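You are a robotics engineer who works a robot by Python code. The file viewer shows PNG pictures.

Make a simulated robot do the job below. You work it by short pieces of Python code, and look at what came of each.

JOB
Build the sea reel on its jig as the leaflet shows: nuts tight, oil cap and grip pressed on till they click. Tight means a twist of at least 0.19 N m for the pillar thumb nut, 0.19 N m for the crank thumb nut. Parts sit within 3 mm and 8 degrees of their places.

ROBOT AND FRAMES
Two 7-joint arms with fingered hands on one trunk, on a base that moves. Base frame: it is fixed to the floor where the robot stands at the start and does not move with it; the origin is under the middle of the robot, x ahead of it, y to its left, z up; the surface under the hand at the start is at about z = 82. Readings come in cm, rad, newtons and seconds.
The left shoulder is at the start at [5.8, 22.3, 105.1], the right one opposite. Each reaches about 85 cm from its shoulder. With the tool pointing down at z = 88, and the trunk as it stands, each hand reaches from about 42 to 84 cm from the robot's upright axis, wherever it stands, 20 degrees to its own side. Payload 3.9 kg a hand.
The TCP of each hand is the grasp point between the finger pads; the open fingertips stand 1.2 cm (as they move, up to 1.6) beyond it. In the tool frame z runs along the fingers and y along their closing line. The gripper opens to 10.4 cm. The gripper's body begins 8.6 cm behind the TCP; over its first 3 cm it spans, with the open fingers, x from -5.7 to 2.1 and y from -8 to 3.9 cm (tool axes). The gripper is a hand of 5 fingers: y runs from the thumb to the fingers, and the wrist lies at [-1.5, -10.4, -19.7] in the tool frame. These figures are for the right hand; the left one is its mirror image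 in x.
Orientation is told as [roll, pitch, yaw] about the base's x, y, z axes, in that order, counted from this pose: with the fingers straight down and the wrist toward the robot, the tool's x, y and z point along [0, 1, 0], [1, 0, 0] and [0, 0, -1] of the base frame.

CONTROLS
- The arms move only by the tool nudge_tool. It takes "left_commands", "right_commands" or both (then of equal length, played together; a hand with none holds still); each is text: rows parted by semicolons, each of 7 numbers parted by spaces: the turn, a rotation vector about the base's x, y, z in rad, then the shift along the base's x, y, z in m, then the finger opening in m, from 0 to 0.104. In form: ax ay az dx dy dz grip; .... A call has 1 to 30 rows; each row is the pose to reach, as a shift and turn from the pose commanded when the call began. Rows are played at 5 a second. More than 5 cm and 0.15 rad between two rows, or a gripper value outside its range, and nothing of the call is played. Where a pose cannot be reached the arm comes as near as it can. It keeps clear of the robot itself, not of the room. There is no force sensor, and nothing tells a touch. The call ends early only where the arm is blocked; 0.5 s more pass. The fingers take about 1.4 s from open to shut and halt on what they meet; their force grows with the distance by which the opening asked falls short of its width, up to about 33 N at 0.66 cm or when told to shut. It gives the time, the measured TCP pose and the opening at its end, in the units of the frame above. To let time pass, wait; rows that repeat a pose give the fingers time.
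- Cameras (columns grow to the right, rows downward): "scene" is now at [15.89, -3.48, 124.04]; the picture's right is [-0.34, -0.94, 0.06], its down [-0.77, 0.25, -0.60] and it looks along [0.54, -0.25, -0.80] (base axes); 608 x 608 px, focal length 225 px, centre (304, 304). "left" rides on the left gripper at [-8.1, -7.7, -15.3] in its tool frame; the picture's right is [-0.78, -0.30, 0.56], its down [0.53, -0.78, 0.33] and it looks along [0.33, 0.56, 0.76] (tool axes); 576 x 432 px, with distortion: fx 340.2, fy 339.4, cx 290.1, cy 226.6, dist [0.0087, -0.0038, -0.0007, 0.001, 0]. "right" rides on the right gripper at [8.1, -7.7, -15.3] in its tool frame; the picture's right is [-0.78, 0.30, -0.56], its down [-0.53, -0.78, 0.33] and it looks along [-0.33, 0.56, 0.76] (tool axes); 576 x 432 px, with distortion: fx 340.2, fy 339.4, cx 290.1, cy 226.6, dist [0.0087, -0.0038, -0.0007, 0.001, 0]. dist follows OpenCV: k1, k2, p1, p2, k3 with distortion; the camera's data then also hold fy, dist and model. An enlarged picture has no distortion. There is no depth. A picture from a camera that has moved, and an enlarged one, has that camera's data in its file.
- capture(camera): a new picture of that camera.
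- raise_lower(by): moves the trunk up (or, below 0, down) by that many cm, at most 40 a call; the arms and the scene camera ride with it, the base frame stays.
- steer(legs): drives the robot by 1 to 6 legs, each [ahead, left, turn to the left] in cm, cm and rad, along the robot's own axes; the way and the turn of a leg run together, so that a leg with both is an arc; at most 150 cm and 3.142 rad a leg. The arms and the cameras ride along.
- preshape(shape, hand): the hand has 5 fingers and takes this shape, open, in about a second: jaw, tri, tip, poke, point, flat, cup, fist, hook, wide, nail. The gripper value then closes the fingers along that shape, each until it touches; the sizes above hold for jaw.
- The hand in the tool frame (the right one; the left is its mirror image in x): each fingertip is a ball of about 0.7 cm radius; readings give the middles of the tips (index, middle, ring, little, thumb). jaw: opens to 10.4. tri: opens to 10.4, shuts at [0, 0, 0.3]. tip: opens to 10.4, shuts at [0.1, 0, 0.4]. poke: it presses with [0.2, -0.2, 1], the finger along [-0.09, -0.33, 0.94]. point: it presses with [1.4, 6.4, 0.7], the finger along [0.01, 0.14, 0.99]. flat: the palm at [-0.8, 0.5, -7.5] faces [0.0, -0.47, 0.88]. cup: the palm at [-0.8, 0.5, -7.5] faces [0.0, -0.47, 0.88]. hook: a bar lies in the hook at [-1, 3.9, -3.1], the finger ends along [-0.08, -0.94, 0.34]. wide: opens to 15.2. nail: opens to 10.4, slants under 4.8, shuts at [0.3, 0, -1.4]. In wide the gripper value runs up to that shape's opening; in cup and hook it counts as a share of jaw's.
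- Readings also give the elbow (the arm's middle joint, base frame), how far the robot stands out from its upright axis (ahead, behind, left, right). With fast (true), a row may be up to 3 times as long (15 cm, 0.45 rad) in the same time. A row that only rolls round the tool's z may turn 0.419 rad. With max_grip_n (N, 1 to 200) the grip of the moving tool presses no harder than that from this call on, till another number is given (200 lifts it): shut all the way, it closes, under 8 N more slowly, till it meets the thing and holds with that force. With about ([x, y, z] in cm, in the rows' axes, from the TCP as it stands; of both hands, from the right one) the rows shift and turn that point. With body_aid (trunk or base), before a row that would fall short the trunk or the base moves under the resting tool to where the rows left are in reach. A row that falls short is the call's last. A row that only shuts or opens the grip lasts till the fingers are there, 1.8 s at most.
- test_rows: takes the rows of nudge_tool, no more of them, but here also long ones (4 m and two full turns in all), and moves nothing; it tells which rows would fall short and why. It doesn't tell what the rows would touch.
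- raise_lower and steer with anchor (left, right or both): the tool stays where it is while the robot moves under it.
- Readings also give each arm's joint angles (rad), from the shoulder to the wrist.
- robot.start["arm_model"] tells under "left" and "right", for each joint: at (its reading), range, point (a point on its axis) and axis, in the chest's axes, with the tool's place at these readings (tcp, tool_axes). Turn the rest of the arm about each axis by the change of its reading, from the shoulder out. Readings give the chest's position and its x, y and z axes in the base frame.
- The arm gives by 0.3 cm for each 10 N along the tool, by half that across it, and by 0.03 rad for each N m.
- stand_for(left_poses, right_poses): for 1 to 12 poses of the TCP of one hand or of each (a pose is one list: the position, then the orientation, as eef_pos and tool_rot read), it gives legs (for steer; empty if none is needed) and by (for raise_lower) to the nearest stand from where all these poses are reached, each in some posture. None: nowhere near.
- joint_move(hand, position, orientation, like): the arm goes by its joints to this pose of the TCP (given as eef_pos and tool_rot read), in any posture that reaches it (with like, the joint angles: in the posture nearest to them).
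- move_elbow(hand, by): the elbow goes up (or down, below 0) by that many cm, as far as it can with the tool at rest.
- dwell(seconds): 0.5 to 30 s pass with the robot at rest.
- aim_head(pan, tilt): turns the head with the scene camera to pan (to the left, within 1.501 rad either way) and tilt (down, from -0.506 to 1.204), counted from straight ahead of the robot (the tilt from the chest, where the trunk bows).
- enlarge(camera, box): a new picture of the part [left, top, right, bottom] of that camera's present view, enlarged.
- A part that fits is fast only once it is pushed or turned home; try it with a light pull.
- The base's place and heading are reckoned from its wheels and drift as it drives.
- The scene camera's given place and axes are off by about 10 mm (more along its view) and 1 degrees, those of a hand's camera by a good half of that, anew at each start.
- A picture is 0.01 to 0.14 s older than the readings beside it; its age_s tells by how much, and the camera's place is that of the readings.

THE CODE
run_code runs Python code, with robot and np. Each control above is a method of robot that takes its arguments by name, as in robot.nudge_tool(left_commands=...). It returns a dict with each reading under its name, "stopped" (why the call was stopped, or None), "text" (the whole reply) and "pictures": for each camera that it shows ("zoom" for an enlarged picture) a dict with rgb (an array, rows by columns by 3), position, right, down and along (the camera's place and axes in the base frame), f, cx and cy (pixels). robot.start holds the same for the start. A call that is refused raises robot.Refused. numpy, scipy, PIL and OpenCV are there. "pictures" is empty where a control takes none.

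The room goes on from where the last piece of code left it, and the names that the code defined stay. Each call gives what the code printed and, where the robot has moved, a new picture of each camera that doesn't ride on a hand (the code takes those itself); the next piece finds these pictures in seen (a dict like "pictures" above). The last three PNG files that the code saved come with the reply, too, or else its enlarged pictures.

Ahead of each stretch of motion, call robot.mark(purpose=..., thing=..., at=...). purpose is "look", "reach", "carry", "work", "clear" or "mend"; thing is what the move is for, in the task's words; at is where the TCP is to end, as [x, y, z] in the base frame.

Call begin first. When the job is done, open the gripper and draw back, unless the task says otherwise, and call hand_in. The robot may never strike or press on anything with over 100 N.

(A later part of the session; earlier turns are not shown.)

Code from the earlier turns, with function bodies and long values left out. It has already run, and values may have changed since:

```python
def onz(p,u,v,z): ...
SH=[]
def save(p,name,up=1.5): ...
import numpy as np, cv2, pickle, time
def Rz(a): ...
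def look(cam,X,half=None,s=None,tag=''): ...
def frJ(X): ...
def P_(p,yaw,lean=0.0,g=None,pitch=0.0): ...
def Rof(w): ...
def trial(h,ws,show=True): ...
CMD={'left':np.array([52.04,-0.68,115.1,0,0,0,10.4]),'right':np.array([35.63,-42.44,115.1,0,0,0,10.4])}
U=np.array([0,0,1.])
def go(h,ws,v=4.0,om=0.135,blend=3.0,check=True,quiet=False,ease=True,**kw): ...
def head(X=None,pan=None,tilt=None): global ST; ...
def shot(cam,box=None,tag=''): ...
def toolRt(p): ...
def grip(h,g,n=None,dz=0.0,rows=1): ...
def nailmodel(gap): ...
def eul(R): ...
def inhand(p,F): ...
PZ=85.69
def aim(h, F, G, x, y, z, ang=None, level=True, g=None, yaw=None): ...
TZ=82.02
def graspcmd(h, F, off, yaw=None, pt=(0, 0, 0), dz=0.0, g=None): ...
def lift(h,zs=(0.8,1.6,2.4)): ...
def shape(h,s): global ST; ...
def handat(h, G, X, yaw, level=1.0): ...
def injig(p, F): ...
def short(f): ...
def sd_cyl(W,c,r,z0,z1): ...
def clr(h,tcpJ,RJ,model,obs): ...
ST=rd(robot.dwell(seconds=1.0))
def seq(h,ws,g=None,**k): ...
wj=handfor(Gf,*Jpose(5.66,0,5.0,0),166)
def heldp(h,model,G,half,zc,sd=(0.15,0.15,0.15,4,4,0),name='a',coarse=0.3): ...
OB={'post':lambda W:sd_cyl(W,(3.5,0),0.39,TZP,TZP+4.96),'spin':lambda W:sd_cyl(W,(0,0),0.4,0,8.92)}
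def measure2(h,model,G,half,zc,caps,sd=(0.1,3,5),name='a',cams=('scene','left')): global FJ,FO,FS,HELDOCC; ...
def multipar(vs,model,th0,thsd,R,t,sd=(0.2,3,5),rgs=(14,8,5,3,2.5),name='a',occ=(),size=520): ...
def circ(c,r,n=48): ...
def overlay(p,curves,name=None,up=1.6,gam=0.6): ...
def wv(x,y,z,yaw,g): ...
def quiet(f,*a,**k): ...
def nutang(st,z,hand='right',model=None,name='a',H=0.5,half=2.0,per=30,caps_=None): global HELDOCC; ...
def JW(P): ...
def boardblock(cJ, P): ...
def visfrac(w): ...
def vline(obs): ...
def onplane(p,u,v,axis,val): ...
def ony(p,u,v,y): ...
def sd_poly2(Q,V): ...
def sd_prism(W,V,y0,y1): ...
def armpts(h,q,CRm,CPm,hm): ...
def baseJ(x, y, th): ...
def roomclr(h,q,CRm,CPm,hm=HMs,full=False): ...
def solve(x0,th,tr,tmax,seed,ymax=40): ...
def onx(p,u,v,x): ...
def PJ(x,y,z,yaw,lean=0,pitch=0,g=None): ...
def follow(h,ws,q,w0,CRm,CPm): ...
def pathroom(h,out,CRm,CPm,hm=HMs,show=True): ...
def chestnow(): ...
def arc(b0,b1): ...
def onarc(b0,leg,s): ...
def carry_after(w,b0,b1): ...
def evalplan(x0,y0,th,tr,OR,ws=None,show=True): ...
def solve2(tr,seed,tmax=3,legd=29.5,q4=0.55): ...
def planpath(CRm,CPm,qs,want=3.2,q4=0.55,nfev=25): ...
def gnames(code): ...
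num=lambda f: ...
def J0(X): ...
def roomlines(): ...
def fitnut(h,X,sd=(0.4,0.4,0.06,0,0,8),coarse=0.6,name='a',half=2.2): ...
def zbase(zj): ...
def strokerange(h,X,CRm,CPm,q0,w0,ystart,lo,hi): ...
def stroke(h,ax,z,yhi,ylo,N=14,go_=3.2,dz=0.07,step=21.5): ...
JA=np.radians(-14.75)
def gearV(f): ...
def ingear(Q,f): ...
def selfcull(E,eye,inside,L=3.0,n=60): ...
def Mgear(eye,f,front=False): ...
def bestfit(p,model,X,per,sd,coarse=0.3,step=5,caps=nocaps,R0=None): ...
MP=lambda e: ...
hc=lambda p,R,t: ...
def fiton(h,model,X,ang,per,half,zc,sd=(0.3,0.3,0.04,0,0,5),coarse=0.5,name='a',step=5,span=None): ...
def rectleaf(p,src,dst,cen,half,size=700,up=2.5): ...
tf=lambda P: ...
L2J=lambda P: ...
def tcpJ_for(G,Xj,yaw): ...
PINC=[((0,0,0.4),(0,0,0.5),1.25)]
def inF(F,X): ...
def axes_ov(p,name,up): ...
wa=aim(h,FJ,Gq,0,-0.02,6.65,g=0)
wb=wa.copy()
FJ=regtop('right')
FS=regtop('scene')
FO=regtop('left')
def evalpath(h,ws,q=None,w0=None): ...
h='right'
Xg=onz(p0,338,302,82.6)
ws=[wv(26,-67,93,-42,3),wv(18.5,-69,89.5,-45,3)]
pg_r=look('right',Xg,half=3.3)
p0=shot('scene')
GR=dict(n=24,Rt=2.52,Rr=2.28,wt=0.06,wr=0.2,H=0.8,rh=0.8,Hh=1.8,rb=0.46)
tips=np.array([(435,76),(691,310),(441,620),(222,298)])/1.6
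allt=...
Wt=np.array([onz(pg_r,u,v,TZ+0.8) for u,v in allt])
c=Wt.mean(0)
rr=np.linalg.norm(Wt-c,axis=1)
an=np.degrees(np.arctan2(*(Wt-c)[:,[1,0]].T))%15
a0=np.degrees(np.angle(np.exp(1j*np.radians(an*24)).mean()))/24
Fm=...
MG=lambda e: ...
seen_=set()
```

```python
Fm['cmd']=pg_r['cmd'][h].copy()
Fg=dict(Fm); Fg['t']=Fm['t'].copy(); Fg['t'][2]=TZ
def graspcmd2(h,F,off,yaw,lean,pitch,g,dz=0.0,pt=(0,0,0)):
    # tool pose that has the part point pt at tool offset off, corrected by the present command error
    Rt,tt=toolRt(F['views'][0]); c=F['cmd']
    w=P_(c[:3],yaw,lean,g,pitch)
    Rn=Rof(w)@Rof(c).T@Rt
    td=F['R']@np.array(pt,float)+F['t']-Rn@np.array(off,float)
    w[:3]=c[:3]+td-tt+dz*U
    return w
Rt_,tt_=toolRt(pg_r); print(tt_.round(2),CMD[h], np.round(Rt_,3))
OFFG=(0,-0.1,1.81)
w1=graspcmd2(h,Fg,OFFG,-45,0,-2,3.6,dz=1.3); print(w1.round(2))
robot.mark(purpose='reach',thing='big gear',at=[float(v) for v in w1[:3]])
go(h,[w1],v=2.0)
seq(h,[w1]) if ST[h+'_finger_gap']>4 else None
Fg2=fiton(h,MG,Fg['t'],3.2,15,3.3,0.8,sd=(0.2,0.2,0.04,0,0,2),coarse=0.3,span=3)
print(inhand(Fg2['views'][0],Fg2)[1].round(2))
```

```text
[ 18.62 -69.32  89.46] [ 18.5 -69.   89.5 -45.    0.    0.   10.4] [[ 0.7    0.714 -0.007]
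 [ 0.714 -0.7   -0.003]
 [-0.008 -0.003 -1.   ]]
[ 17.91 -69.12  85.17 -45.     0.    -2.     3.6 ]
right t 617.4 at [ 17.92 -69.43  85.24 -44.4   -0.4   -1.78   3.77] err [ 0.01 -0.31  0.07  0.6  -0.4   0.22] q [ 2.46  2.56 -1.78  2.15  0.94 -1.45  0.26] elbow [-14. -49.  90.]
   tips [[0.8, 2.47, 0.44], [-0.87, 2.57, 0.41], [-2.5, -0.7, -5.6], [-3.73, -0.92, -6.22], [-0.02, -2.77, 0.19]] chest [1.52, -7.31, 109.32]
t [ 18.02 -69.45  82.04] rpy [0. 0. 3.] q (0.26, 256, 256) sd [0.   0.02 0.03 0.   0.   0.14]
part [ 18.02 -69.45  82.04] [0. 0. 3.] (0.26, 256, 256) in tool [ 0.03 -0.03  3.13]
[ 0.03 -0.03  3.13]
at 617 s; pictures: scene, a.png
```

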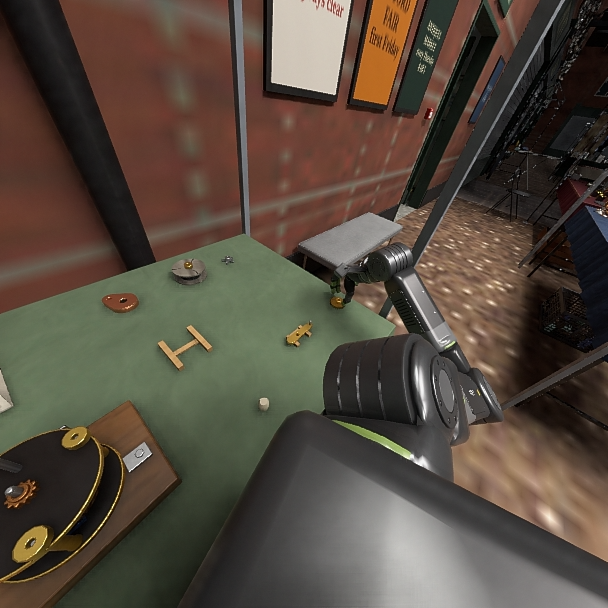

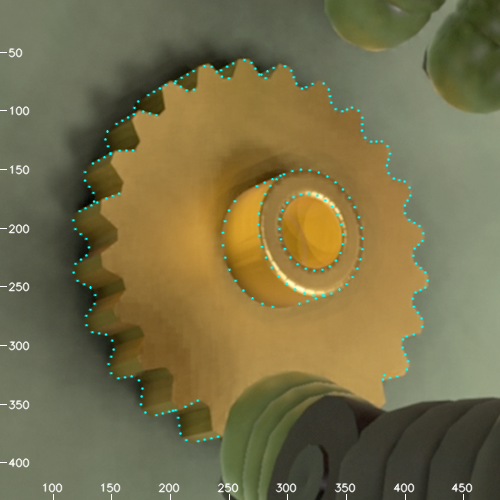

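```python
w2=graspcmd2(h,Fg2,OFFG,-45,0,-2.3,2.6); print(w2.round(2))
wm=(CMD[h]+w2)/2; wm[6]=3.0
print(trial(h,[w2],show=False)[1])
robot.mark(purpose='reach',thing='big gear',at=[float(v) for v in w2[:3]])
seq(h,[wm,w2])
grip(h,0,11,rows=2)
print(ST['right_finger_gap'],ST['right_fingertips'])
Fg3=fiton(h,MG,Fg2['t'],3.0,15,3.3,0.8,sd=(0.15,0.15,0.04,1,1,2),coarse=0.2,span=3)
```

```text
[ 18.   -69.17  83.85 -45.     0.    -2.3    2.6 ]
every row is in reach
right t 618.3 at [ 18.08 -69.46  84.01 -44.4   -0.52  -2.41   2.92] err [ 0.08 -0.29  0.16  0.6  -0.52 -0.11] q [ 2.34  2.56 -1.82  2.15  0.95 -1.31  0.32] elbow [-16. -49.  93.]
right t 619.4 at [ 18.05 -69.5   83.88 -44.4   -0.52  -2.41   1.99] err [ 0.05 -0.33  0.03  0.6  -0.52 -0.11] q [ 2.35  2.56 -1.82  2.15  0.95 -1.31  0.32] elbow [-16. -49.  93.]
   tips [[0.9, 1.46, 0.3], [-0.9, 1.53, 0.26], [-2.46, -0.66, -6.3], [-3.49, -0.63, -6.92], [0.08, -0.99, 0.1]] chest [1.52, -7.31, 109.31]
1.99 [[0.9, 1.46, 0.3], [-0.9, 1.53, 0.26], [-2.46, -0.66, -6.3], [-3.49, -0.63, -6.92], [0.08, -0.99, 0.1]]
t [ 18.36 -69.83  82.06] rpy [ 0.4 -0.1  3.5] q (0.43, 126, 131) sd [0.01 0.03 0.03 0.64 0.61 0.38]
part [ 18.36 -69.83  82.06] [ 0.4 -0.1  3.5] (0.43, 126, 131) in tool [0.   0.34 1.79]
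at 619 s; pictures: scene, a.png
```

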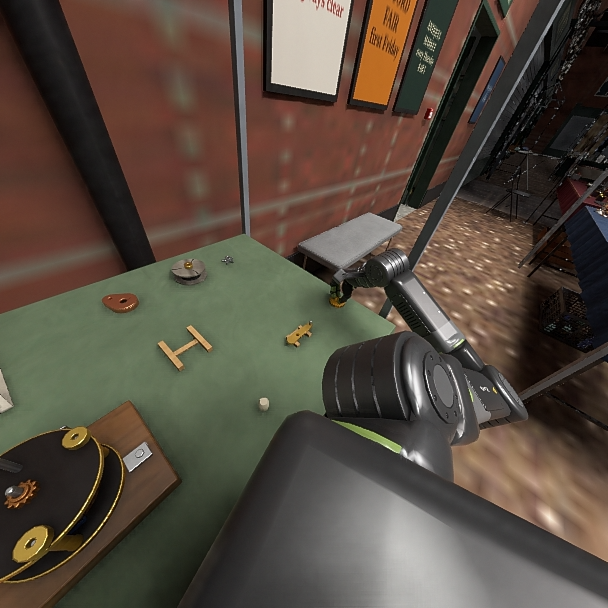

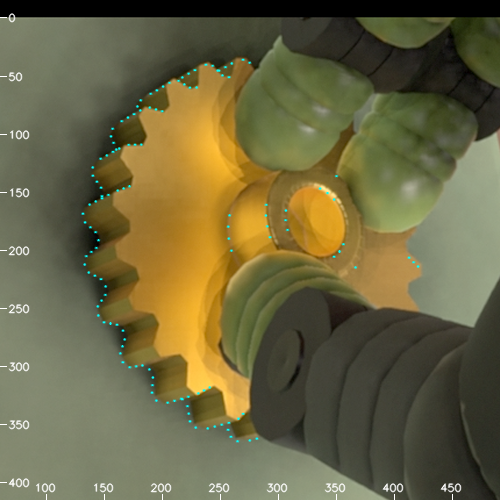

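```python
Gg=inhand(Fg3['views'][0],Fg3)
robot.mark(purpose='carry',thing='big gear',at=[float(CMD[h][0]),float(CMD[h][1]),float(CMD[h][2]+2)])
lift(h,(0.6,1.3,2.0))
print(ST['right_finger_gap'],ST['right_fingertips'])
r_=heldp(h,MG,Gg,3.3,0.8,sd=(0.1,0.1,0.1,3,3,2))
print(type(r_),len(r_))
```

```text
right t 620.5 at [ 18.07 -69.42  85.85 -44.4   -0.52  -2.41   0.47] err [ 0.07 -0.25  0.    0.6  -0.52 -0.11] q [ 2.26  2.52 -1.76  2.16  1.01 -1.31  0.37] elbow [-16. -50.  95.]
   tips [[0.83, 0.99, 0.38], [-0.95, 1.0, 0.44], [-2.48, -0.76, -5.66], [-3.56, -0.92, -6.31], [-0.04, -0.79, 0.21]] chest [1.54, -7.29, 109.1]
0.47 [[0.83, 0.99, 0.38], [-0.95, 1.0, 0.44], [-2.48, -0.76, -5.66], [-3.56, -0.92, -6.31], [-0.04, -0.79, 0.21]]
t [ 18.48 -69.8   84.13] rpy [ 1.5 -0.1  1.8] q (0.65, 21, 121) sd [0.03 0.07 0.08 2.28 1.8  0.86]
in hand [0.07 0.47 1.75] turned [0.8 0.6 1.8]
<class 'tuple'> 2
at 621 s; pictures: scene, a.png
```

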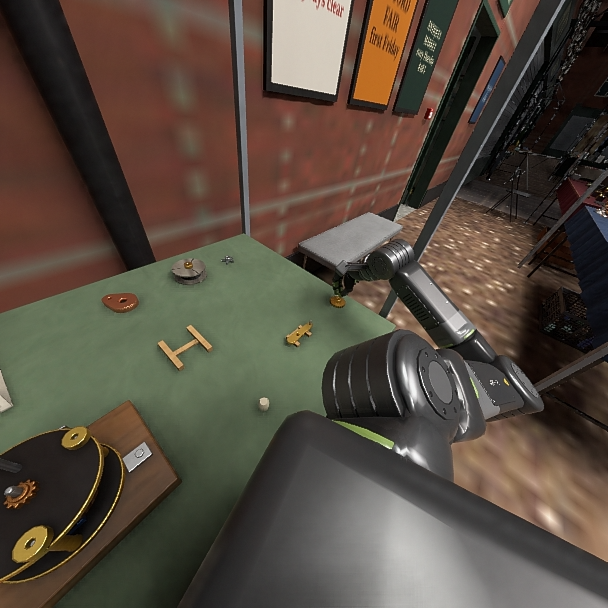

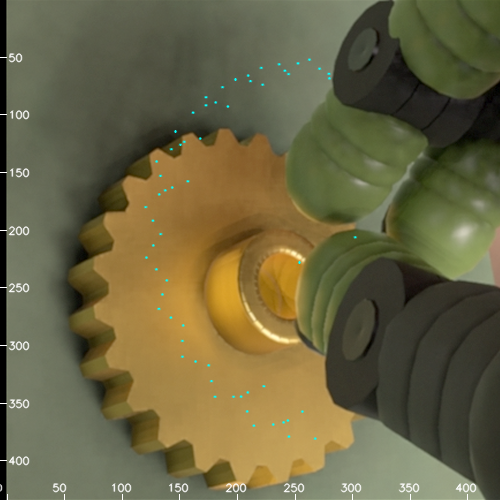

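```python
Fg4=fiton(h,MG,np.array([18.2,-69.6,TZ]),3.3,15,3.4,0.8,sd=(0.3,0.3,0.04,0,0,3),coarse=0.5,span=5)
OB2=dict(OB)
OB2['pin']=lambda W: np.minimum(sd_cyl(W,(0,0),1.22,6.4,7.25),sd_cyl(W,(0,0),0.8,6.4,7.65))
print(short(OB['post'])[:200])
def clrL(h,XJ,off,yaw,lean,pitch,model,obs):
    RJ=Rz(-JA)@Rof(P_([0,0,0],yaw,lean,0,pitch))
    return clr(h,np.array(XJ)-RJ@np.array(off),RJ,model,obs)
for lean in (-10,0,10):
    for yaw in (-60,-45,-30,0,30,45):
        print(lean,yaw,[clrL(h,[3.5,0,6.45+0.79],(0.3,-0.05,-0.7),yaw,lean,0,nailmodel(g),OB2)[:3] for g in (1.3,2.6)])
```

```text
t [ 18.16 -69.68  82.01] rpy [0.  0.  3.1] q (0.25, 191, 191) sd [0.01 0.02 0.03 0.   0.   0.19]
part [ 18.16 -69.68  82.01] [0.  0.  3.1] (0.25, 191, 191) in tool [-0.06  0.07  3.86]
sd_cyl + NULL W (3.5, 0) 0.39 TZP TZP 4.96 + call5 RET;
-10 -60 [[(-0.68, 'post:8'), (0.89, 'pin:3'), (1.1, 'nL:4')], [(-0.68, 'post:8'), (0.75, 'pin:3'), (0.91, 'nL:4')]]
-10 -45 [[(-0.68, 'post:8'), (0.55, 'pin:3'), (0.66, 'spin:3')], [(-0.68, 'post:8'), (0.36, 'pin:3'), (0.63, 'spin:3')]]
-10 -30 [[(-0.68, 'post:8'), (-0.21, 'spin:4'), (0.17, 'pin:3')], [(-0.68, 'post:8'), (-0.19, 'spin:3'), (-0.03, 'pin:3')]]
-10 0 [[(-0.68, 'post:8'), (-0.49, 'spin:4'), (0.11, 'pin:3')], [(-0.68, 'post:8'), (-0.4, 'spin:3'), (-0.08, 'pin:3')]]
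-10 30 [[(-0.68, 'post:8'), (0.82, 'pin:3'), (1.19, 'spin:3')], [(-0.68, 'post:8'), (0.71, 'pin:3'), (1.18, 'nR:4')]]
-10 45 [[(-0.68, 'post:8'), (0.7, 'nR:4'), (1.19, 'pin:3')], [(-0.68, 'post:8'), (0.39, 'nR:4'), (1.18, 'pin:3')]]
0 -60 [[(-0.06, 'post:8'), (0.76, 'pin:3'), (1.15, 'spin:3')], [(-0.06, 'post:8'), (0.63, 'pin:3'), (1.14, 'nL:4')]]
0 -45 [[(-0.06, 'post:8'), (0.41, 'pin:3'), (0.42, 'spin:3')], [(-0.06, 'post:8'), (0.27, 'pin:3'), (0.43, 'spin:3')]]
0 -30 [[(-0.48, 'spin:4'), (-0.06, 'post:8'), (0.09, 'pin:3')], [(-0.42, 'spin:3'), (-0.11, 'pin:3'), (-0.06, 'post:8')]]
0 0 [[(-0.22, 'spin:4'), (-0.06, 'post:8'), (0.18, 'pin:3')], [(-0.17, 'spin:3'), (-0.06, 'post:8'), (-0.01, 'pin:3')]]
0 30 [[(-0.06, 'post:8'), (0.96, 'pin:3'), (1.13, 'nR:4')], [(-0.06, 'post:8'), (0.83, 'pin:3'), (0.95, 'nR:4')]]
0 45 [[(-0.06, 'post:8'), (0.57, 'nR:4'), (1.32, 'pin:3')], [(-0.06, 'post:8'), (0.26, 'nR:4'), (1.31, 'pin:3')]]
10 -60 [[(0.21, 'post:3'), (0.61, 'pin:3'), (0.94, 'spin:3')], [(0.44, 'post:7'), (0.5, 'pin:3'), (0.98, 'spin:3')]]
10 -45 [[(0.15, 'spin:4'), (0.21, 'post:3'), (0.24, 'pin:3')], [(0.12, 'pin:3'), (0.22, 'spin:3'), (0.44, 'post:7')]]
10 -30 [[(-0.74, 'spin:4'), (0.0, 'pin:3'), (0.21, 'post:3')], [(-0.65, 'spin:3'), (-0.19, 'pin:3'), (0.44, 'post:7')]]
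10 0 [[(0.05, 'spin:4'), (0.21, 'post:3'), (0.25, 'pin:3')], [(0.05, 'pin:3'), (0.06, 'spin:3'), (0.44, 'post:7')]]
10 30 [[(0.21, 'post:3'), (0.9, 'nR:4'), (1.07, 'pin:3')], [(0.44, 'post:7'), (0.7, 'nR:4'), (0.94, 'pin:3')]]
10 45 [[(0.21, 'post:3'), (0.43, 'nR:4'), (1.44, 'pin:3')], [(0.13, 'nR:4'), (0.44, 'post:7'), (1.42, 'pin:3')]]
at 621 s; pictures: a.png
```

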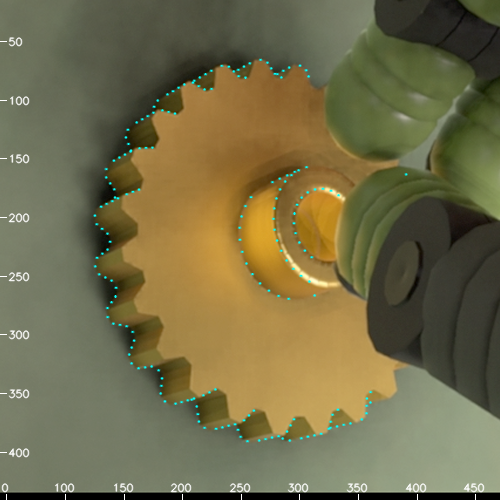

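```python
OFFN=(0.28,-0.05,-0.83)
Fg4['t'][2]=TZ
for yaw in (-65,-55,-45,-35):
  for lean in (0,9):
    w=graspcmd2(h,Fg4,OFFN,yaw,lean,0,2.7,pt=(0,0,0.79))
    ok,mar,out=evalpath(h,[w])
    best=pathroom(h,out[::2],*chestnow(),show=False)
    print(yaw,lean,w.round(1),ok,mar.round(2),best['poleR'][:2],trial(h,[w],show=False)[1][:140])
```

```text
-65 0 [ 17.9 -69.6  82.  -65.    0.    0.    2.7] True [0.63 0.05 0.62 0.33 1.91 0.58 2.21] (7.7, 'hand') every row is in reach
-65 9 [ 18.  -69.5  81.9 -65.    9.    0.    2.7] True [0.68 0.03 0.67 0.35 1.88 0.69 2.17] (6.5, 'hand') every row is in reach
-55 0 [ 17.9 -69.6  82.  -55.    0.    0.    2.7] True [0.66 0.05 0.66 0.35 1.92 0.68 2.42] (7.6, 'hand') every row is in reach
-55 9 [ 18.  -69.5  81.9 -55.    9.    0.    2.7] True [0.68 0.03 0.7  0.37 1.85 0.71 2.4 ] (6.5, 'hand') every row is in reach
-45 0 [ 17.9 -69.6  82.  -45.    0.    0.    2.7] True [0.69 0.04 0.69 0.37 1.87 0.72 2.63] (7.0, 'wrist') every row is in reach
-45 9 [ 18.  -69.5  81.9 -45.    9.    0.    2.7] True [0.69 0.03 0.72 0.39 1.7  0.73 2.65] (4.3, 'wrist') every row is in reach
-35 0 [ 18.  -69.7  82.  -35.    0.    0.    2.7] True [0.7  0.04 0.72 0.39 1.76 0.74 2.7 ] (5.1, 'wrist') every row is in reach
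-35 9 [ 18.1 -69.6  81.9 -35.    9.    0.    2.7] True [0.69 0.03 0.74 0.39 1.58 0.73 2.68] (2.3, 'wrist') every row is in reach
at 621 s; pictures: scene
```

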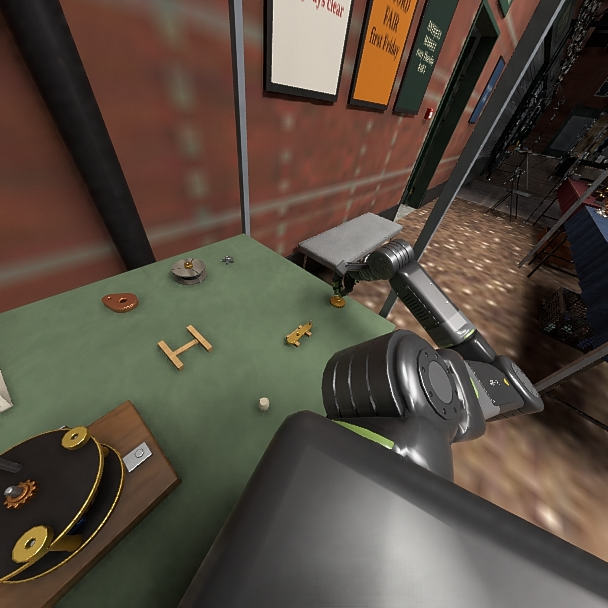

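```python
OFFN=(0.27,-0.05,-1.45)
w1=graspcmd2(h,Fg4,OFFN,-57,9,0,2.7,pt=(0,0,0.79+0.5),dz=2.3); print(w1.round(2))
robot.mark(purpose='mend',thing='big gear',at=[float(v) for v in w1[:3]])
shape(h,'nail')
w0=CMD[h].copy()
ws=[]
for s,g in ((0.25,8.5),(0.5,6.5),(0.7,4.8),(0.85,3.6),(1,2.7)):
    w=w0+(w1-w0)*s; w[6]=g; w[2]=w0[2]+(w1[2]-w0[2])*s*s; ws.append(w)
seq(h,ws)
print(ST['right_finger_gap'],ST['right_fingertips'])
Fg5=fiton(h,MG,Fg4['t'],3.1,15,3.4,0.8,sd=(0.15,0.15,0.04,0,0,2),coarse=0.3,span=3)
```

```text
[ 18.09 -69.47  84.13 -57.     9.     0.     2.7 ]
right t 623.0 at [ 18.16 -69.8   84.11 -56.72   8.65   0.06   3.18] err [ 0.07 -0.33 -0.02  0.28 -0.35  0.06] q [ 2.3   2.54 -1.81  2.12  0.98 -1.3   0.58] elbow [-16. -49.  94.]
3.18 [[0.22, 2.03, -1.24], [-0.89, -0.48, -4.67], [-2.53, -0.81, -5.49], [-3.63, -0.89, -6.22], [0.18, -2.36, -1.56]]
t [ 18.16 -69.73  81.98] rpy [0.  0.  3.1] q (0.26, 242, 242) sd [0.   0.02 0.03 0.   0.   0.14]
part [ 18.16 -69.73  81.98] [0.  0.  3.1] (0.26, 242, 242) in tool [-0.23 -0.07  2.07]
at 623 s; pictures: scene, a.png
```

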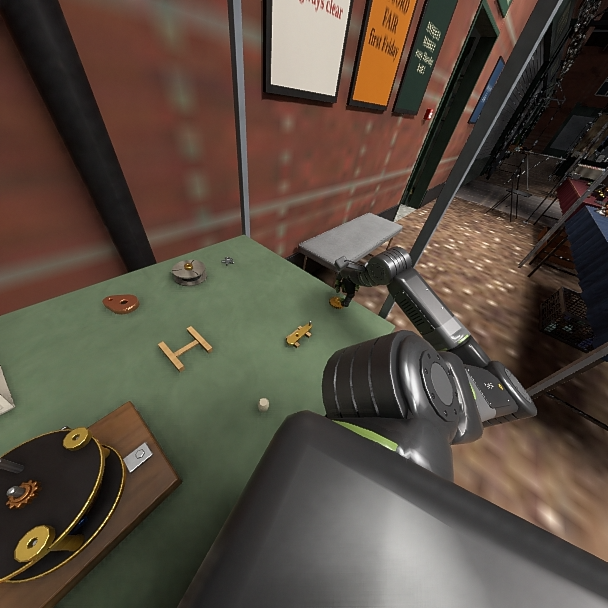

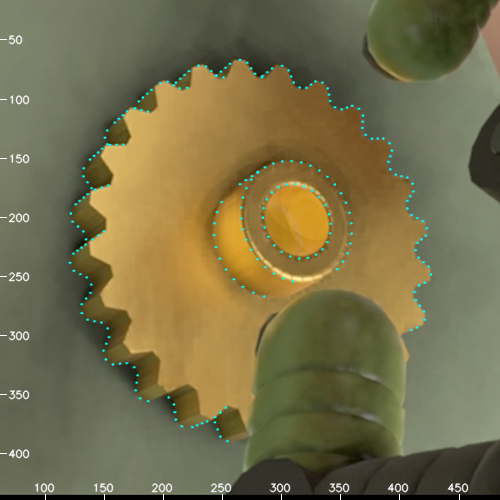

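```python
w2=graspcmd2(h,Fg5,OFFN,-57,9,-2.0,2.6,pt=(0,0,0.79+0.48)); print(w2.round(2))
w0=CMD[h].copy()
robot.mark(purpose='mend',thing='big gear',at=[float(v) for v in w2[:3]])
seq(h,[w0+(w2-w0)*s for s in (0.45,0.8,1.0)])
print(ST['right_finger_gap'],ST['right_fingertips'])
grip(h,0,8,rows=3)
Fg6=fiton(h,MG,Fg5['t'],3.1,15,3.4,0.8,sd=(0.15,0.15,0.04,1,1,2),coarse=0.2,span=3)
```

```text
[ 18.12 -69.47  81.84 -57.     9.    -2.     2.6 ]
right t 624.1 at [ 18.12 -69.7   82.19 -56.61   9.    -2.06   2.73] err [-0.   -0.23  0.35  0.39 -0.   -0.06] q [ 2.19  2.56 -1.88  2.12  0.95 -1.11  0.64] elbow [-18. -49.  96.]
2.73 [[0.26, 1.93, -1.45], [-0.89, -0.48, -4.67], [-2.52, -0.67, -5.48], [-3.53, -0.85, -6.15], [0.13, -2.07, -1.65]]
right t 625.6 at [ 18.16 -69.73  82.15 -56.61   8.82  -2.06   1.28] err [ 0.04 -0.26  0.31  0.39 -0.18 -0.06] q [ 2.19  2.56 -1.88  2.12  0.95 -1.11  0.64] elbow [-18. -49.  96.]
   tips [[0.29, 1.3, -1.37], [-0.89, -0.39, -5.04], [-2.53, -0.75, -5.86], [-3.63, -0.82, -6.55], [0.13, -1.37, -1.62]] chest [1.49, -7.31, 109.39]
t [ 18.15 -69.8   82.02] rpy [0.  0.1 3. ] q (0.47, 177, 177) sd [0.01 0.02 0.03 0.49 0.42 0.25]
part [ 18.15 -69.8   82.02] [0.  0.1 3. ] (0.47, 177, 177) in tool [-0.01 -0.    0.02]
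at 626 s; pictures: scene, a.png
```

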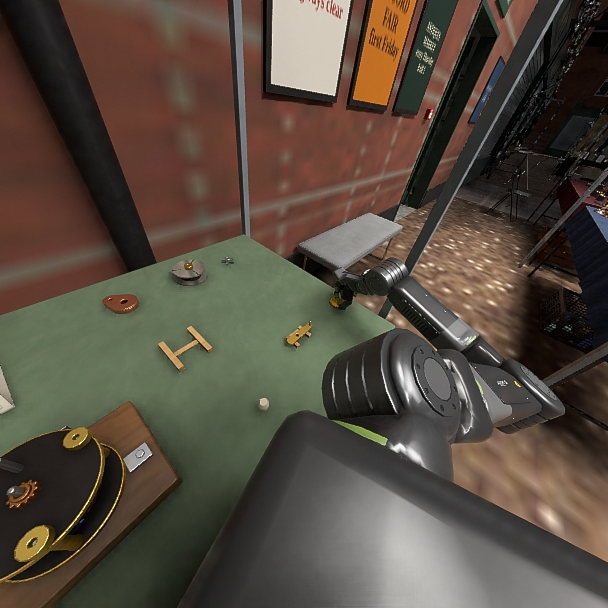

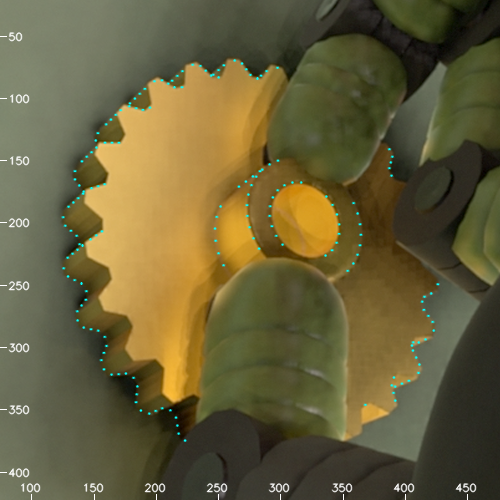

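```python
Gg=inhand(Fg6['views'][0],Fg6)
robot.mark(purpose='carry',thing='big gear',at=[float(CMD[h][0]),float(CMD[h][1]),float(CMD[h][2]+2.2)])
lift(h,(0.7,1.4,2.2))
print(ST['right_finger_gap'],ST['right_fingertips'])
Gg2,Fh=heldp(h,MG,Gg,3.3,0.8,sd=(0.1,0.1,0.1,3,3,2))
```

```text
right t 626.8 at [ 18.19 -69.7   84.08 -56.61   8.82  -2.06   1.15] err [ 0.07 -0.23  0.04  0.39 -0.18 -0.06] q [ 2.09  2.52 -1.81  2.13  1.01 -1.1   0.69] elbow [-19. -50.  98.]
   tips [[0.29, 1.3, -1.37], [-0.87, -0.43, -5.68], [-2.51, -0.49, -6.4], [-3.56, -0.6, -6.84], [0.34, -1.4, -1.59]] chest [1.61, -7.28, 109.17]
1.15 [[0.29, 1.3, -1.37], [-0.87, -0.43, -5.68], [-2.51, -0.49, -6.4], [-3.56, -0.6, -6.84], [0.34, -1.4, -1.59]]
t [ 18.22 -69.64  83.92] rpy [0.9 0.9 3.2] q (0.25, 178, 178) sd [0.01 0.03 0.04 0.52 0.42 0.22]
in hand [ 0.06 -0.09  0.07] turned [ 1.2 -0.3 -0.1]
at 627 s; pictures: scene, a.png
```

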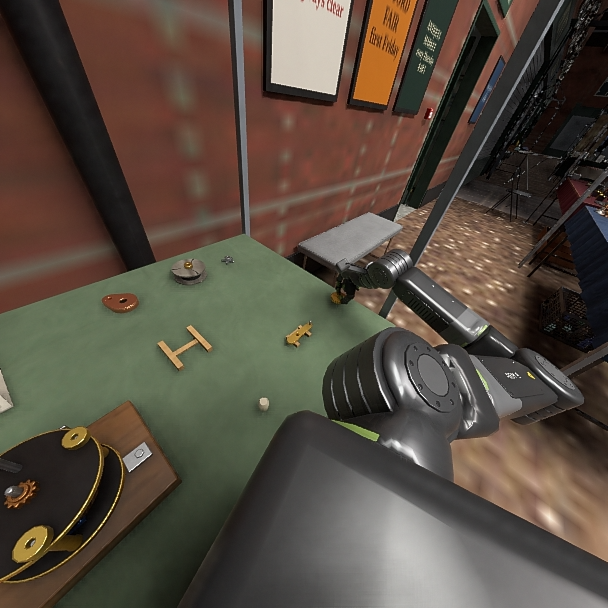

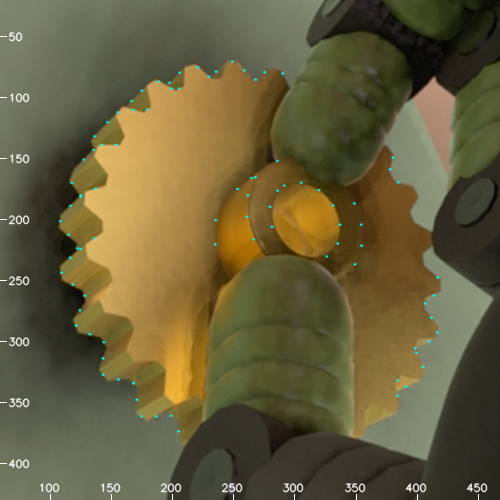

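```python
Gg=Gg2
wj=handat(h,Gg,frJ(np.array([3.5,0,PZ+12.3])),-60); print(wj.round(2))
wa=P_([27,-66,85],-50,9,0,-2); wb=P_([40,-58,86],-42,9,0,-2)
ws_all=[wa,wb,P_([51,-38,94],-35,9,0,-2),P_([46,-17,100],-50,9,0,-2),wj+[0,0,1,0,0,0,0],wj]
ok,mar,out=evalpath(h,ws_all+[wj-[0,0,5.9,0,0,0,0]]); best=pathroom(h,out[::2],*chestnow(),show=False)
print(ok,mar.round(2),best['poleR'],best['board'],trial(h,ws_all+[wj-[0,0,5.9,0,0,0,0]],show=False)[1][:200])
robot.mark(purpose='carry',thing='big gear',at=[float(v) for v in wj[:3]])
go(h,[wa,wb],v=3.0,blend=6)
Gg2,Fh=heldp(h,MG,Gg,3.3,0.8,sd=(0.1,0.1,0.1,3,3,2))
```

```text
Traceback (most recent call last):
  File "code362", line 2, in <module>
    wj=handat(h,Gg,frJ(np.array([3.5,0,PZ+12.3])),-60); print(wj.round(2))
  File "code95", line 4, in handat
    w=CMD[h].copy();w[3]=yaw;R=Rof(w);dR=Rot.from_rotvec(np.cross((R@G[0])[:,2],U)*level).as_matrix();R=dR@R;y,l,pt=wfromR(R,yaw);return P_(np.array(X)-R@G[1],y,l,None,pt)
                                                                  ~~~~~~~~^^^^^
IndexError: too many indices for array: array is 1-dimensional, but 2 were indexed
at 627 s; pictures: none, as the robot has not moved
```

```python
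print(type(Gg2),type(Fh))
if isinstance(Gg2,dict): Gg2,Fh=Fh,Gg2
print(np.shape(Gg2[0]),np.shape(Gg2[1]))
if np.ndim(Gg2[0])==0:
    print(Gg2, Fh)
Gg=Gg2 if np.ndim(Gg2[0])==2 else None
print(short(heldp)[-400:])
```

```text
<class 'numpy.ndarray'> <class 'numpy.ndarray'>
(3,) (3,)
unction_attribute closure coarse (14, 8, 5, 3, 2.5) ('caps', 'coarse', 'rgs') call_kw =>F; showfit + NULL F, name call2 F 'ts' store_subscr inhand + NULL p, F call2 =>G2; print + NULL 'in hand' G2 1 [] .round + NULL|self 2 call1 'turned' np .degrees + NULL|self Rot .from_matrix + NULL|self G2 0 [] G 0 [] .T @ call1 .as_rotvec + NULL|self call0 call1 .round + NULL|self 1 call1 call4 pop_top G2 RET;
at 627 s; pictures: none, as the robot has not moved
```

```python
Gg=(Gg2,Fh); print(np.round(Gg[0],2),Gg[1].round(2))
wj=handat(h,Gg,frJ(np.array([3.5,0,PZ+12.3])),-60); wj[6]=0; print(wj.round(2))
wa=P_([27,-66,85],-50,9,0,-2); wb=P_([40,-58,86],-42,9,0,-2)
ws_all=[wa,wb,P_([51,-38,94],-35,9,0,-2),P_([46,-17,100],-50,9,0,-2),wj+[0,0,1,0,0,0,0],wj]
ok,mar,out=evalpath(h,ws_all+[wj-[0,0,5.9,0,0,0,0]]); best=pathroom(h,out[::2],*chestnow(),show=False)
print(ok,mar.round(2),best['poleR'],best['board'],trial(h,ws_all+[wj-[0,0,5.9,0,0,0,0]],show=False)[1][:200])
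robot.mark(purpose='carry',thing='big gear',at=[float(v) for v in wj[:3]])
go(h,[wa,wb],v=3.0,blend=6)
Gg=heldp(h,MG,Gg,3.3,0.8,sd=(0.1,0.1,0.1,3,3,2))
```

```text
[[ 0.85  0.5   0.16]
 [ 0.5  -0.86  0.06]
 [ 0.17  0.03 -0.99]] [ 0.06 -0.09  0.07]
[ 39.14  -8.32  98.05 -60.01   9.21  -3.18   0.  ]
True [0.66 0.07 0.36 0.33 1.14 0.19 0.04] (4.8, 'upper', [18.0, -42.0, 88.0]) (18.4, 'hand', [13.0, -8.0, 100.0]) every row is in reach
right t 629.6 at [ 40.11 -58.45  85.99 -41.77   8.71  -2.01   1.12] err [ 0.11 -0.45 -0.01  0.23 -0.29 -0.01] q [ 2.22  1.83 -2.11  2.13  0.89 -1.17  1.2 ] elbow [ -1. -62. 104.]
   tips [[0.29, 1.17, -1.47], [-0.9, -0.2, -5.78], [-2.46, -0.5, -6.58], [-3.66, -0.62, -7.03], [0.23, -1.43, -1.53]] chest [1.77, -7.35, 108.89]
t [ 40.07 -58.39  85.91] rpy [ 0.   0.9 20.2] q (0.26, 173, 174) sd [0.01 0.03 0.03 0.52 0.44 0.22]
in hand [ 0.05 -0.07  0.07] turned [-0.5 -0.1 -2.3]
at 630 s; pictures: scene, a.png
```

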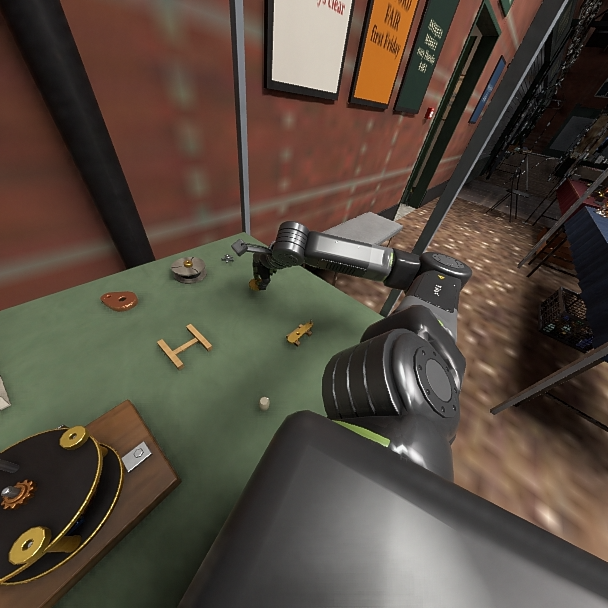

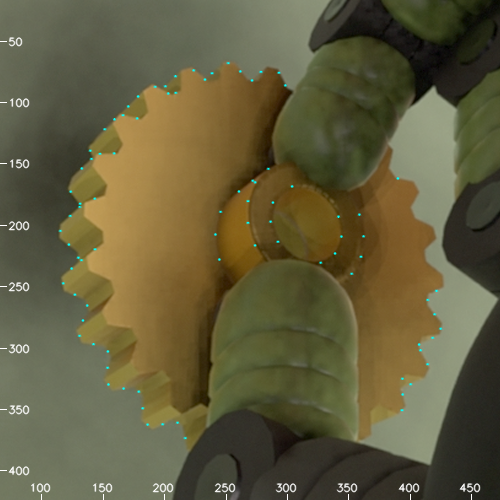

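```python
wj=handat(h,Gg,frJ(np.array([3.5,0,PZ+12.3])),26); wj[6]=0; print(wj.round(2))
ws_all=[P_([50,-38,94],-15,9,0,-2),P_([45,-18,100],15,9,0,-2),wj+[0,0,1.2,0,0,0,0],wj]
ok,mar,out=evalpath(h,ws_all+[wj-[0,0,5.9,0,0,0,0]]); best=pathroom(h,out[::2],*chestnow(),show=False)
print(ok,mar.round(2),best['poleR'],best['board'],trial(h,ws_all+[wj-[0,0,5.9,0,0,0,0]],show=False)[1][:200])
robot.mark(purpose='carry',thing='big gear',at=[float(v) for v in wj[:3]])
go(h,ws_all,v=3.2,blend=5)
head(frJ(np.array([0,0,PZ+4])))
GRC=[((0,0,0.4),(0,0,0.41),2.4)]
print(PINC)
Gg,Fq=measure2(h,MG,Gg,3.4,0.8,[((0,0,0.4),(0,0,1.2),0.8)]+[((1.7*np.cos(a),1.7*np.sin(a),0.4),(1.7*np.cos(a+0.8),1.7*np.sin(a+0.8),0.4),0.7) for a in np.arange(8)*np.pi/4],sd=(0.1,2,3))
print(Fq['t'].round(2),eul(Fq['R']).round(1))
```

```text
[39.24 -8.23 98.06 25.98  9.45 -2.36  0.  ]
True [0.66 0.77 0.44 0.19 1.46 0.83 1.43] (4.8, 'upper', [18.0, -41.0, 88.0]) (17.8, 'hand', [13.0, -10.0, 99.0]) every row is in reach
right t 634.6 at [39.37 -8.6  98.02 26.36  9.11 -2.69  1.11] err [ 0.13 -0.37 -0.04  0.37 -0.34 -0.34] q [ 2.28  0.61 -1.86  2.3   1.3  -0.94  1.44] elbow [ 28. -47. 124.]
   tips [[0.29, 1.17, -1.47], [-0.9, -0.2, -5.78], [-2.46, -0.5, -6.58], [-3.66, -0.62, -7.03], [0.15, -1.44, -1.66]] chest [1.88, -7.07, 109.18]
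[((0, 0, 0.4), (0, 0, 0.5), 1.25)]
t [35.74 -7.39 85.73] rpy [ -0.2  -0.1 -15.2] q (0.27, 240, 244) sd [0.02 0.01 0.02 0.1  0.16 0.11]
t [35.91 -7.29 85.62] rpy [ -0.2  -0.5 -14.7] q (0.47, 651, 661) sd [0.02 0.01 0.04 0.09 0.09 0.09]
t [35.75 -7.48 85.67] rpy [ -0.2  -0.1 -15.1] q (0.29, 719, 726) sd [0.01 0.03 0.01 0.04 0.05 0.08]
hand only: part in jig [ 3.75 -0.31 12.27] [ -0.3   0.  103.5]
t [ 3.68 -0.22 12.29] rpy [ 1.1 -0.6 99.5] q [('right', 0.38, 173), ('scene', 0.36, 174), ('left', 0.37, 185)] sd [0.   0.   0.   0.15 0.12 0.12]
   in hand [ 0.17 -0.07  0.07] shift [0.12 0.01 0.  ] turned [0.3 1.1 4.2]
[ 3.68 -0.22 12.29] [ 1.1 -0.6 99.5]
at 636 s; pictures: scene, a.png
```

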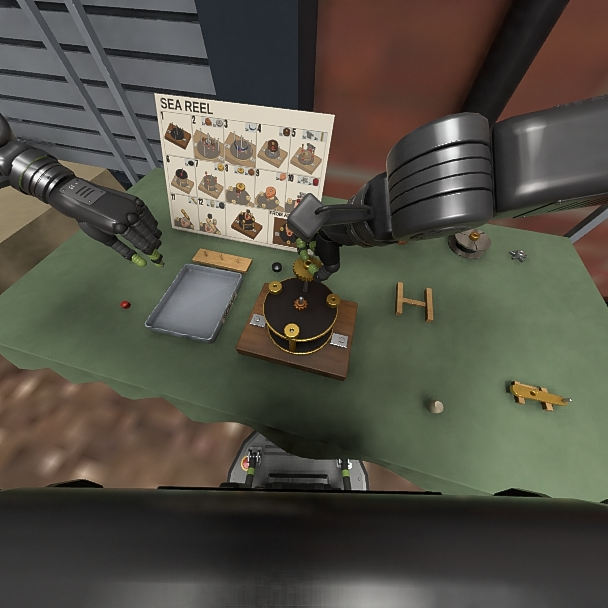

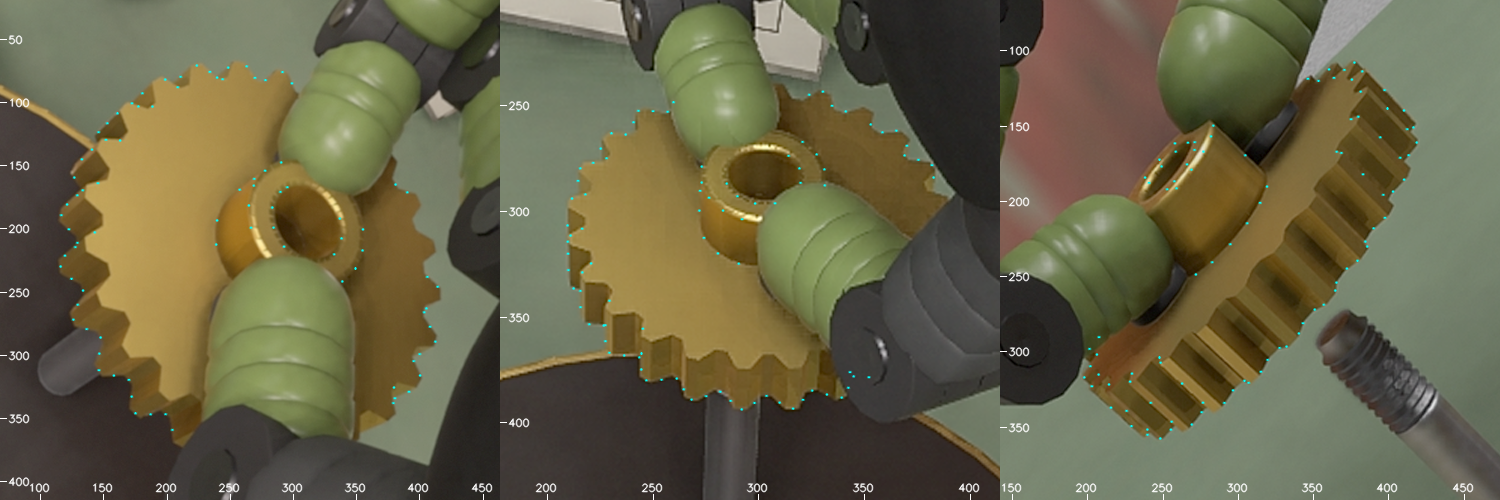

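```python
GRC=[((0,0,0.4),(0,0,1.2),0.8)]+[((1.7*np.cos(a),1.7*np.sin(a),0.4),(1.7*np.cos(a+0.8),1.7*np.sin(a+0.8),0.4),0.7) for a in np.arange(8)*np.pi/4]
w=aim(h,FJ,Gg,3.5,0,11.6,ang=103.2,g=0); print(w.round(2))
robot.mark(purpose='carry',thing='big gear',at=[float(v) for v in w[:3]])
seq(h,[(CMD[h]+w)/2,w])
Gg,Fq=measure2(h,MG,Gg,3.4,0.8,GRC,sd=(0.06,2,3))
print(Fq['t'].round(2),eul(Fq['R']).round(1))
vs=[injig(look(c,inF(F_,[3.5,0,11.4]),half=1.6),F_) for c,F_ in (('scene',FS),('left',FO))]
ims=[]
for i,p in enumerate(vs):
    overlay(p,[(circ([3.5,0,z],0.385),(0,255,0)) for z in (9.5,10.0,11.2)],'bc'[i],up=1.2)
```

```text
[39.13 -7.97 97.37 29.71  8.32 -2.99  0.  ]
right t 637.2 at [39.19 -8.39 97.35 30.02  8.42 -2.98  1.1 ] err [ 0.06 -0.42 -0.02  0.32  0.1   0.01] q [ 2.26  0.61 -1.87  2.3   1.29 -0.91  1.38] elbow [ 29. -47. 123.]
t [35.71 -7.38 85.69] rpy [ -0.2  -0.2 -15.1] q (0.27, 202, 213) sd [0.02 0.01 0.02 0.1  0.16 0.13]
t [35.9  -7.31 85.65] rpy [ -0.2  -0.5 -14.7] q (0.28, 617, 620) sd [0.02 0.01 0.04 0.09 0.09 0.09]
t [35.75 -7.52 85.69] rpy [ -0.2  -0.2 -15.1] q (0.27, 723, 727) sd [0.01 0.03 0.01 0.04 0.05 0.08]
hand only: part in jig [ 3.52 -0.03 11.55] [  0.5  -0.2 103.1]
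t [ 3.57 -0.06 11.53] rpy [ -0.2  -0.1 107.6] q [('right', 0.28, 168), ('scene', 0.27, 172), ('left', 0.27, 188)] sd [0.   0.   0.   0.15 0.13 0.11]
   in hand [ 0.1  -0.05  0.09] shift [-0.07  0.01  0.02] turned [ 0.1 -0.2 -4.5]
[ 3.57 -0.06 11.53] [ -0.2  -0.1 107.6]
at 637 s; pictures: scene, a.png, b.png, c.png
```

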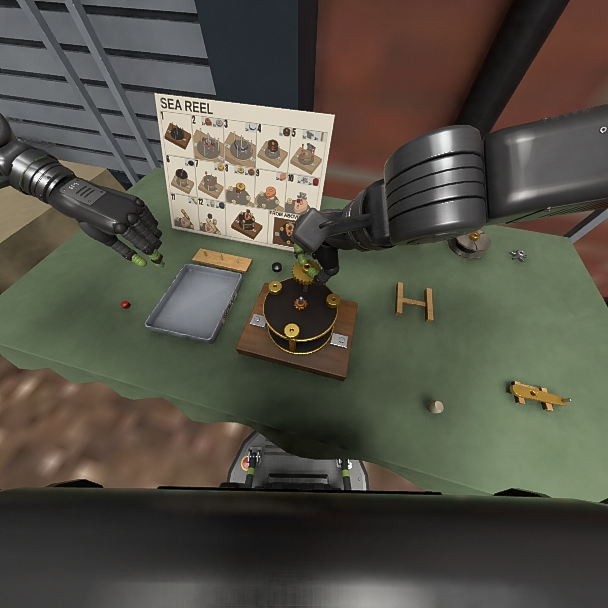

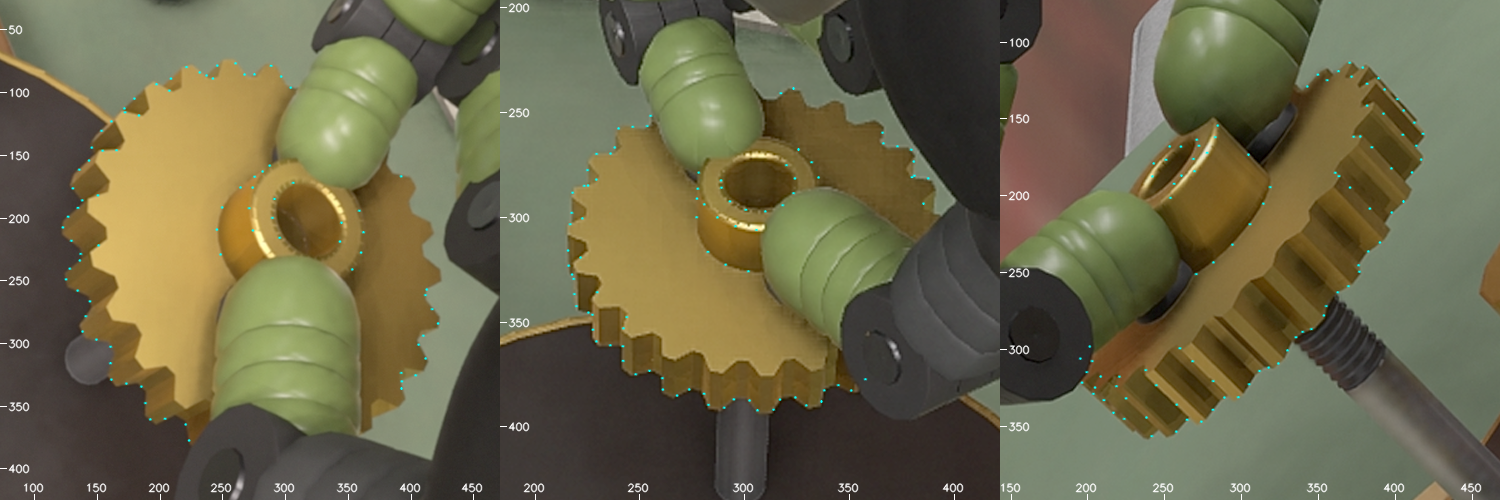

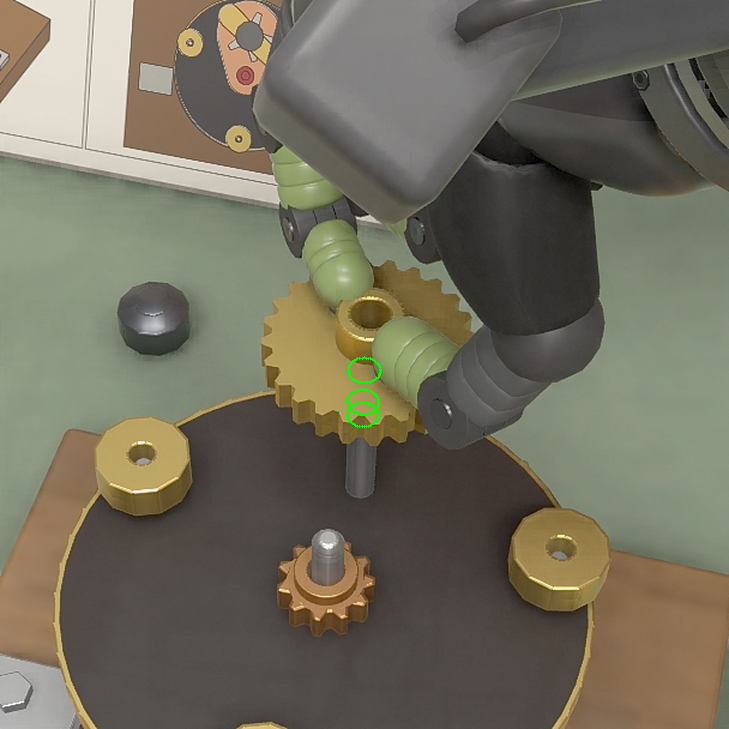

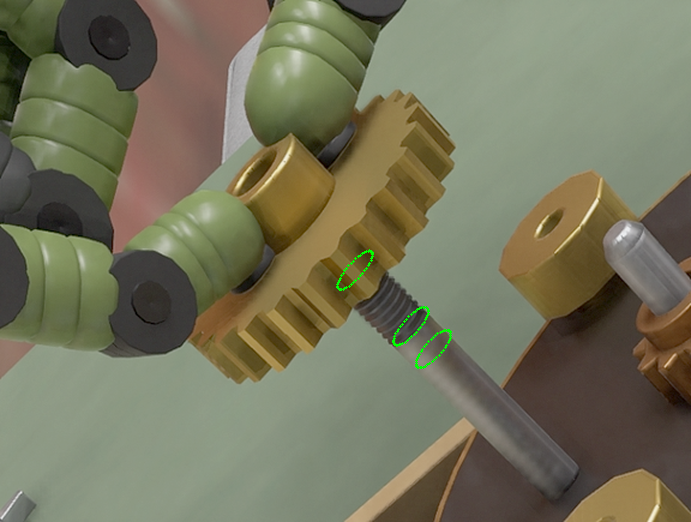

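```python
ws=[aim(h,FJ,Gg,3.5,0,z,ang=a,g=0) for z,a in ((11.53,106),(11.3,105),(11.0,104),(10.6,103.2))]
robot.mark(purpose='carry',thing='big gear',at=[float(v) for v in ws[-1][:3]])
seq(h,ws)
Gg,Fq=measure2(h,MG,Gg,3.4,0.8,GRC,sd=(0.06,2,3))
print(Fq['t'].round(2),eul(Fq['R']).round(1))
```

```text
right t 638.2 at [39.19 -8.13 96.47 25.55  8.14 -2.52  1.11] err [ 0.11 -0.23  0.02  0.28 -0.16  0.2 ] q [ 2.25  0.57 -1.87  2.31  1.23 -0.97  1.51] elbow [ 30. -46. 123.]
t [35.78 -7.33 85.67] rpy [ -0.2  -0.1 -15. ] q (0.27, 185, 209) sd [0.02 0.01 0.03 0.1  0.17 0.14]
t [35.9  -7.29 85.66] rpy [ -0.2  -0.6 -14.7] q (0.28, 596, 599) sd [0.02 0.01 0.04 0.09 0.09 0.09]
t [35.75 -7.54 85.63] rpy [ -0.2  -0.1 -15.1] q (0.29, 713, 720) sd [0.01 0.03 0.01 0.04 0.05 0.08]
hand only: part in jig [ 3.45  0.03 10.68] [  0.1   0.4 102.9]
t [ 3.49 -0.   10.64] rpy [ -0.7   2.2 103.1] q [('right', 0.48, 170), ('scene', 0.52, 147), ('left', 0.44, 177)] sd [0.   0.   0.   0.17 0.15 0.12]
   in hand [ 0.04 -0.04  0.12] shift [-0.06  0.01  0.03] turned [ 0.1 -2.  -0.3]
[ 3.49 -0.   10.64] [ -0.7   2.2 103.1]
at 638 s; pictures: scene, a.png
```

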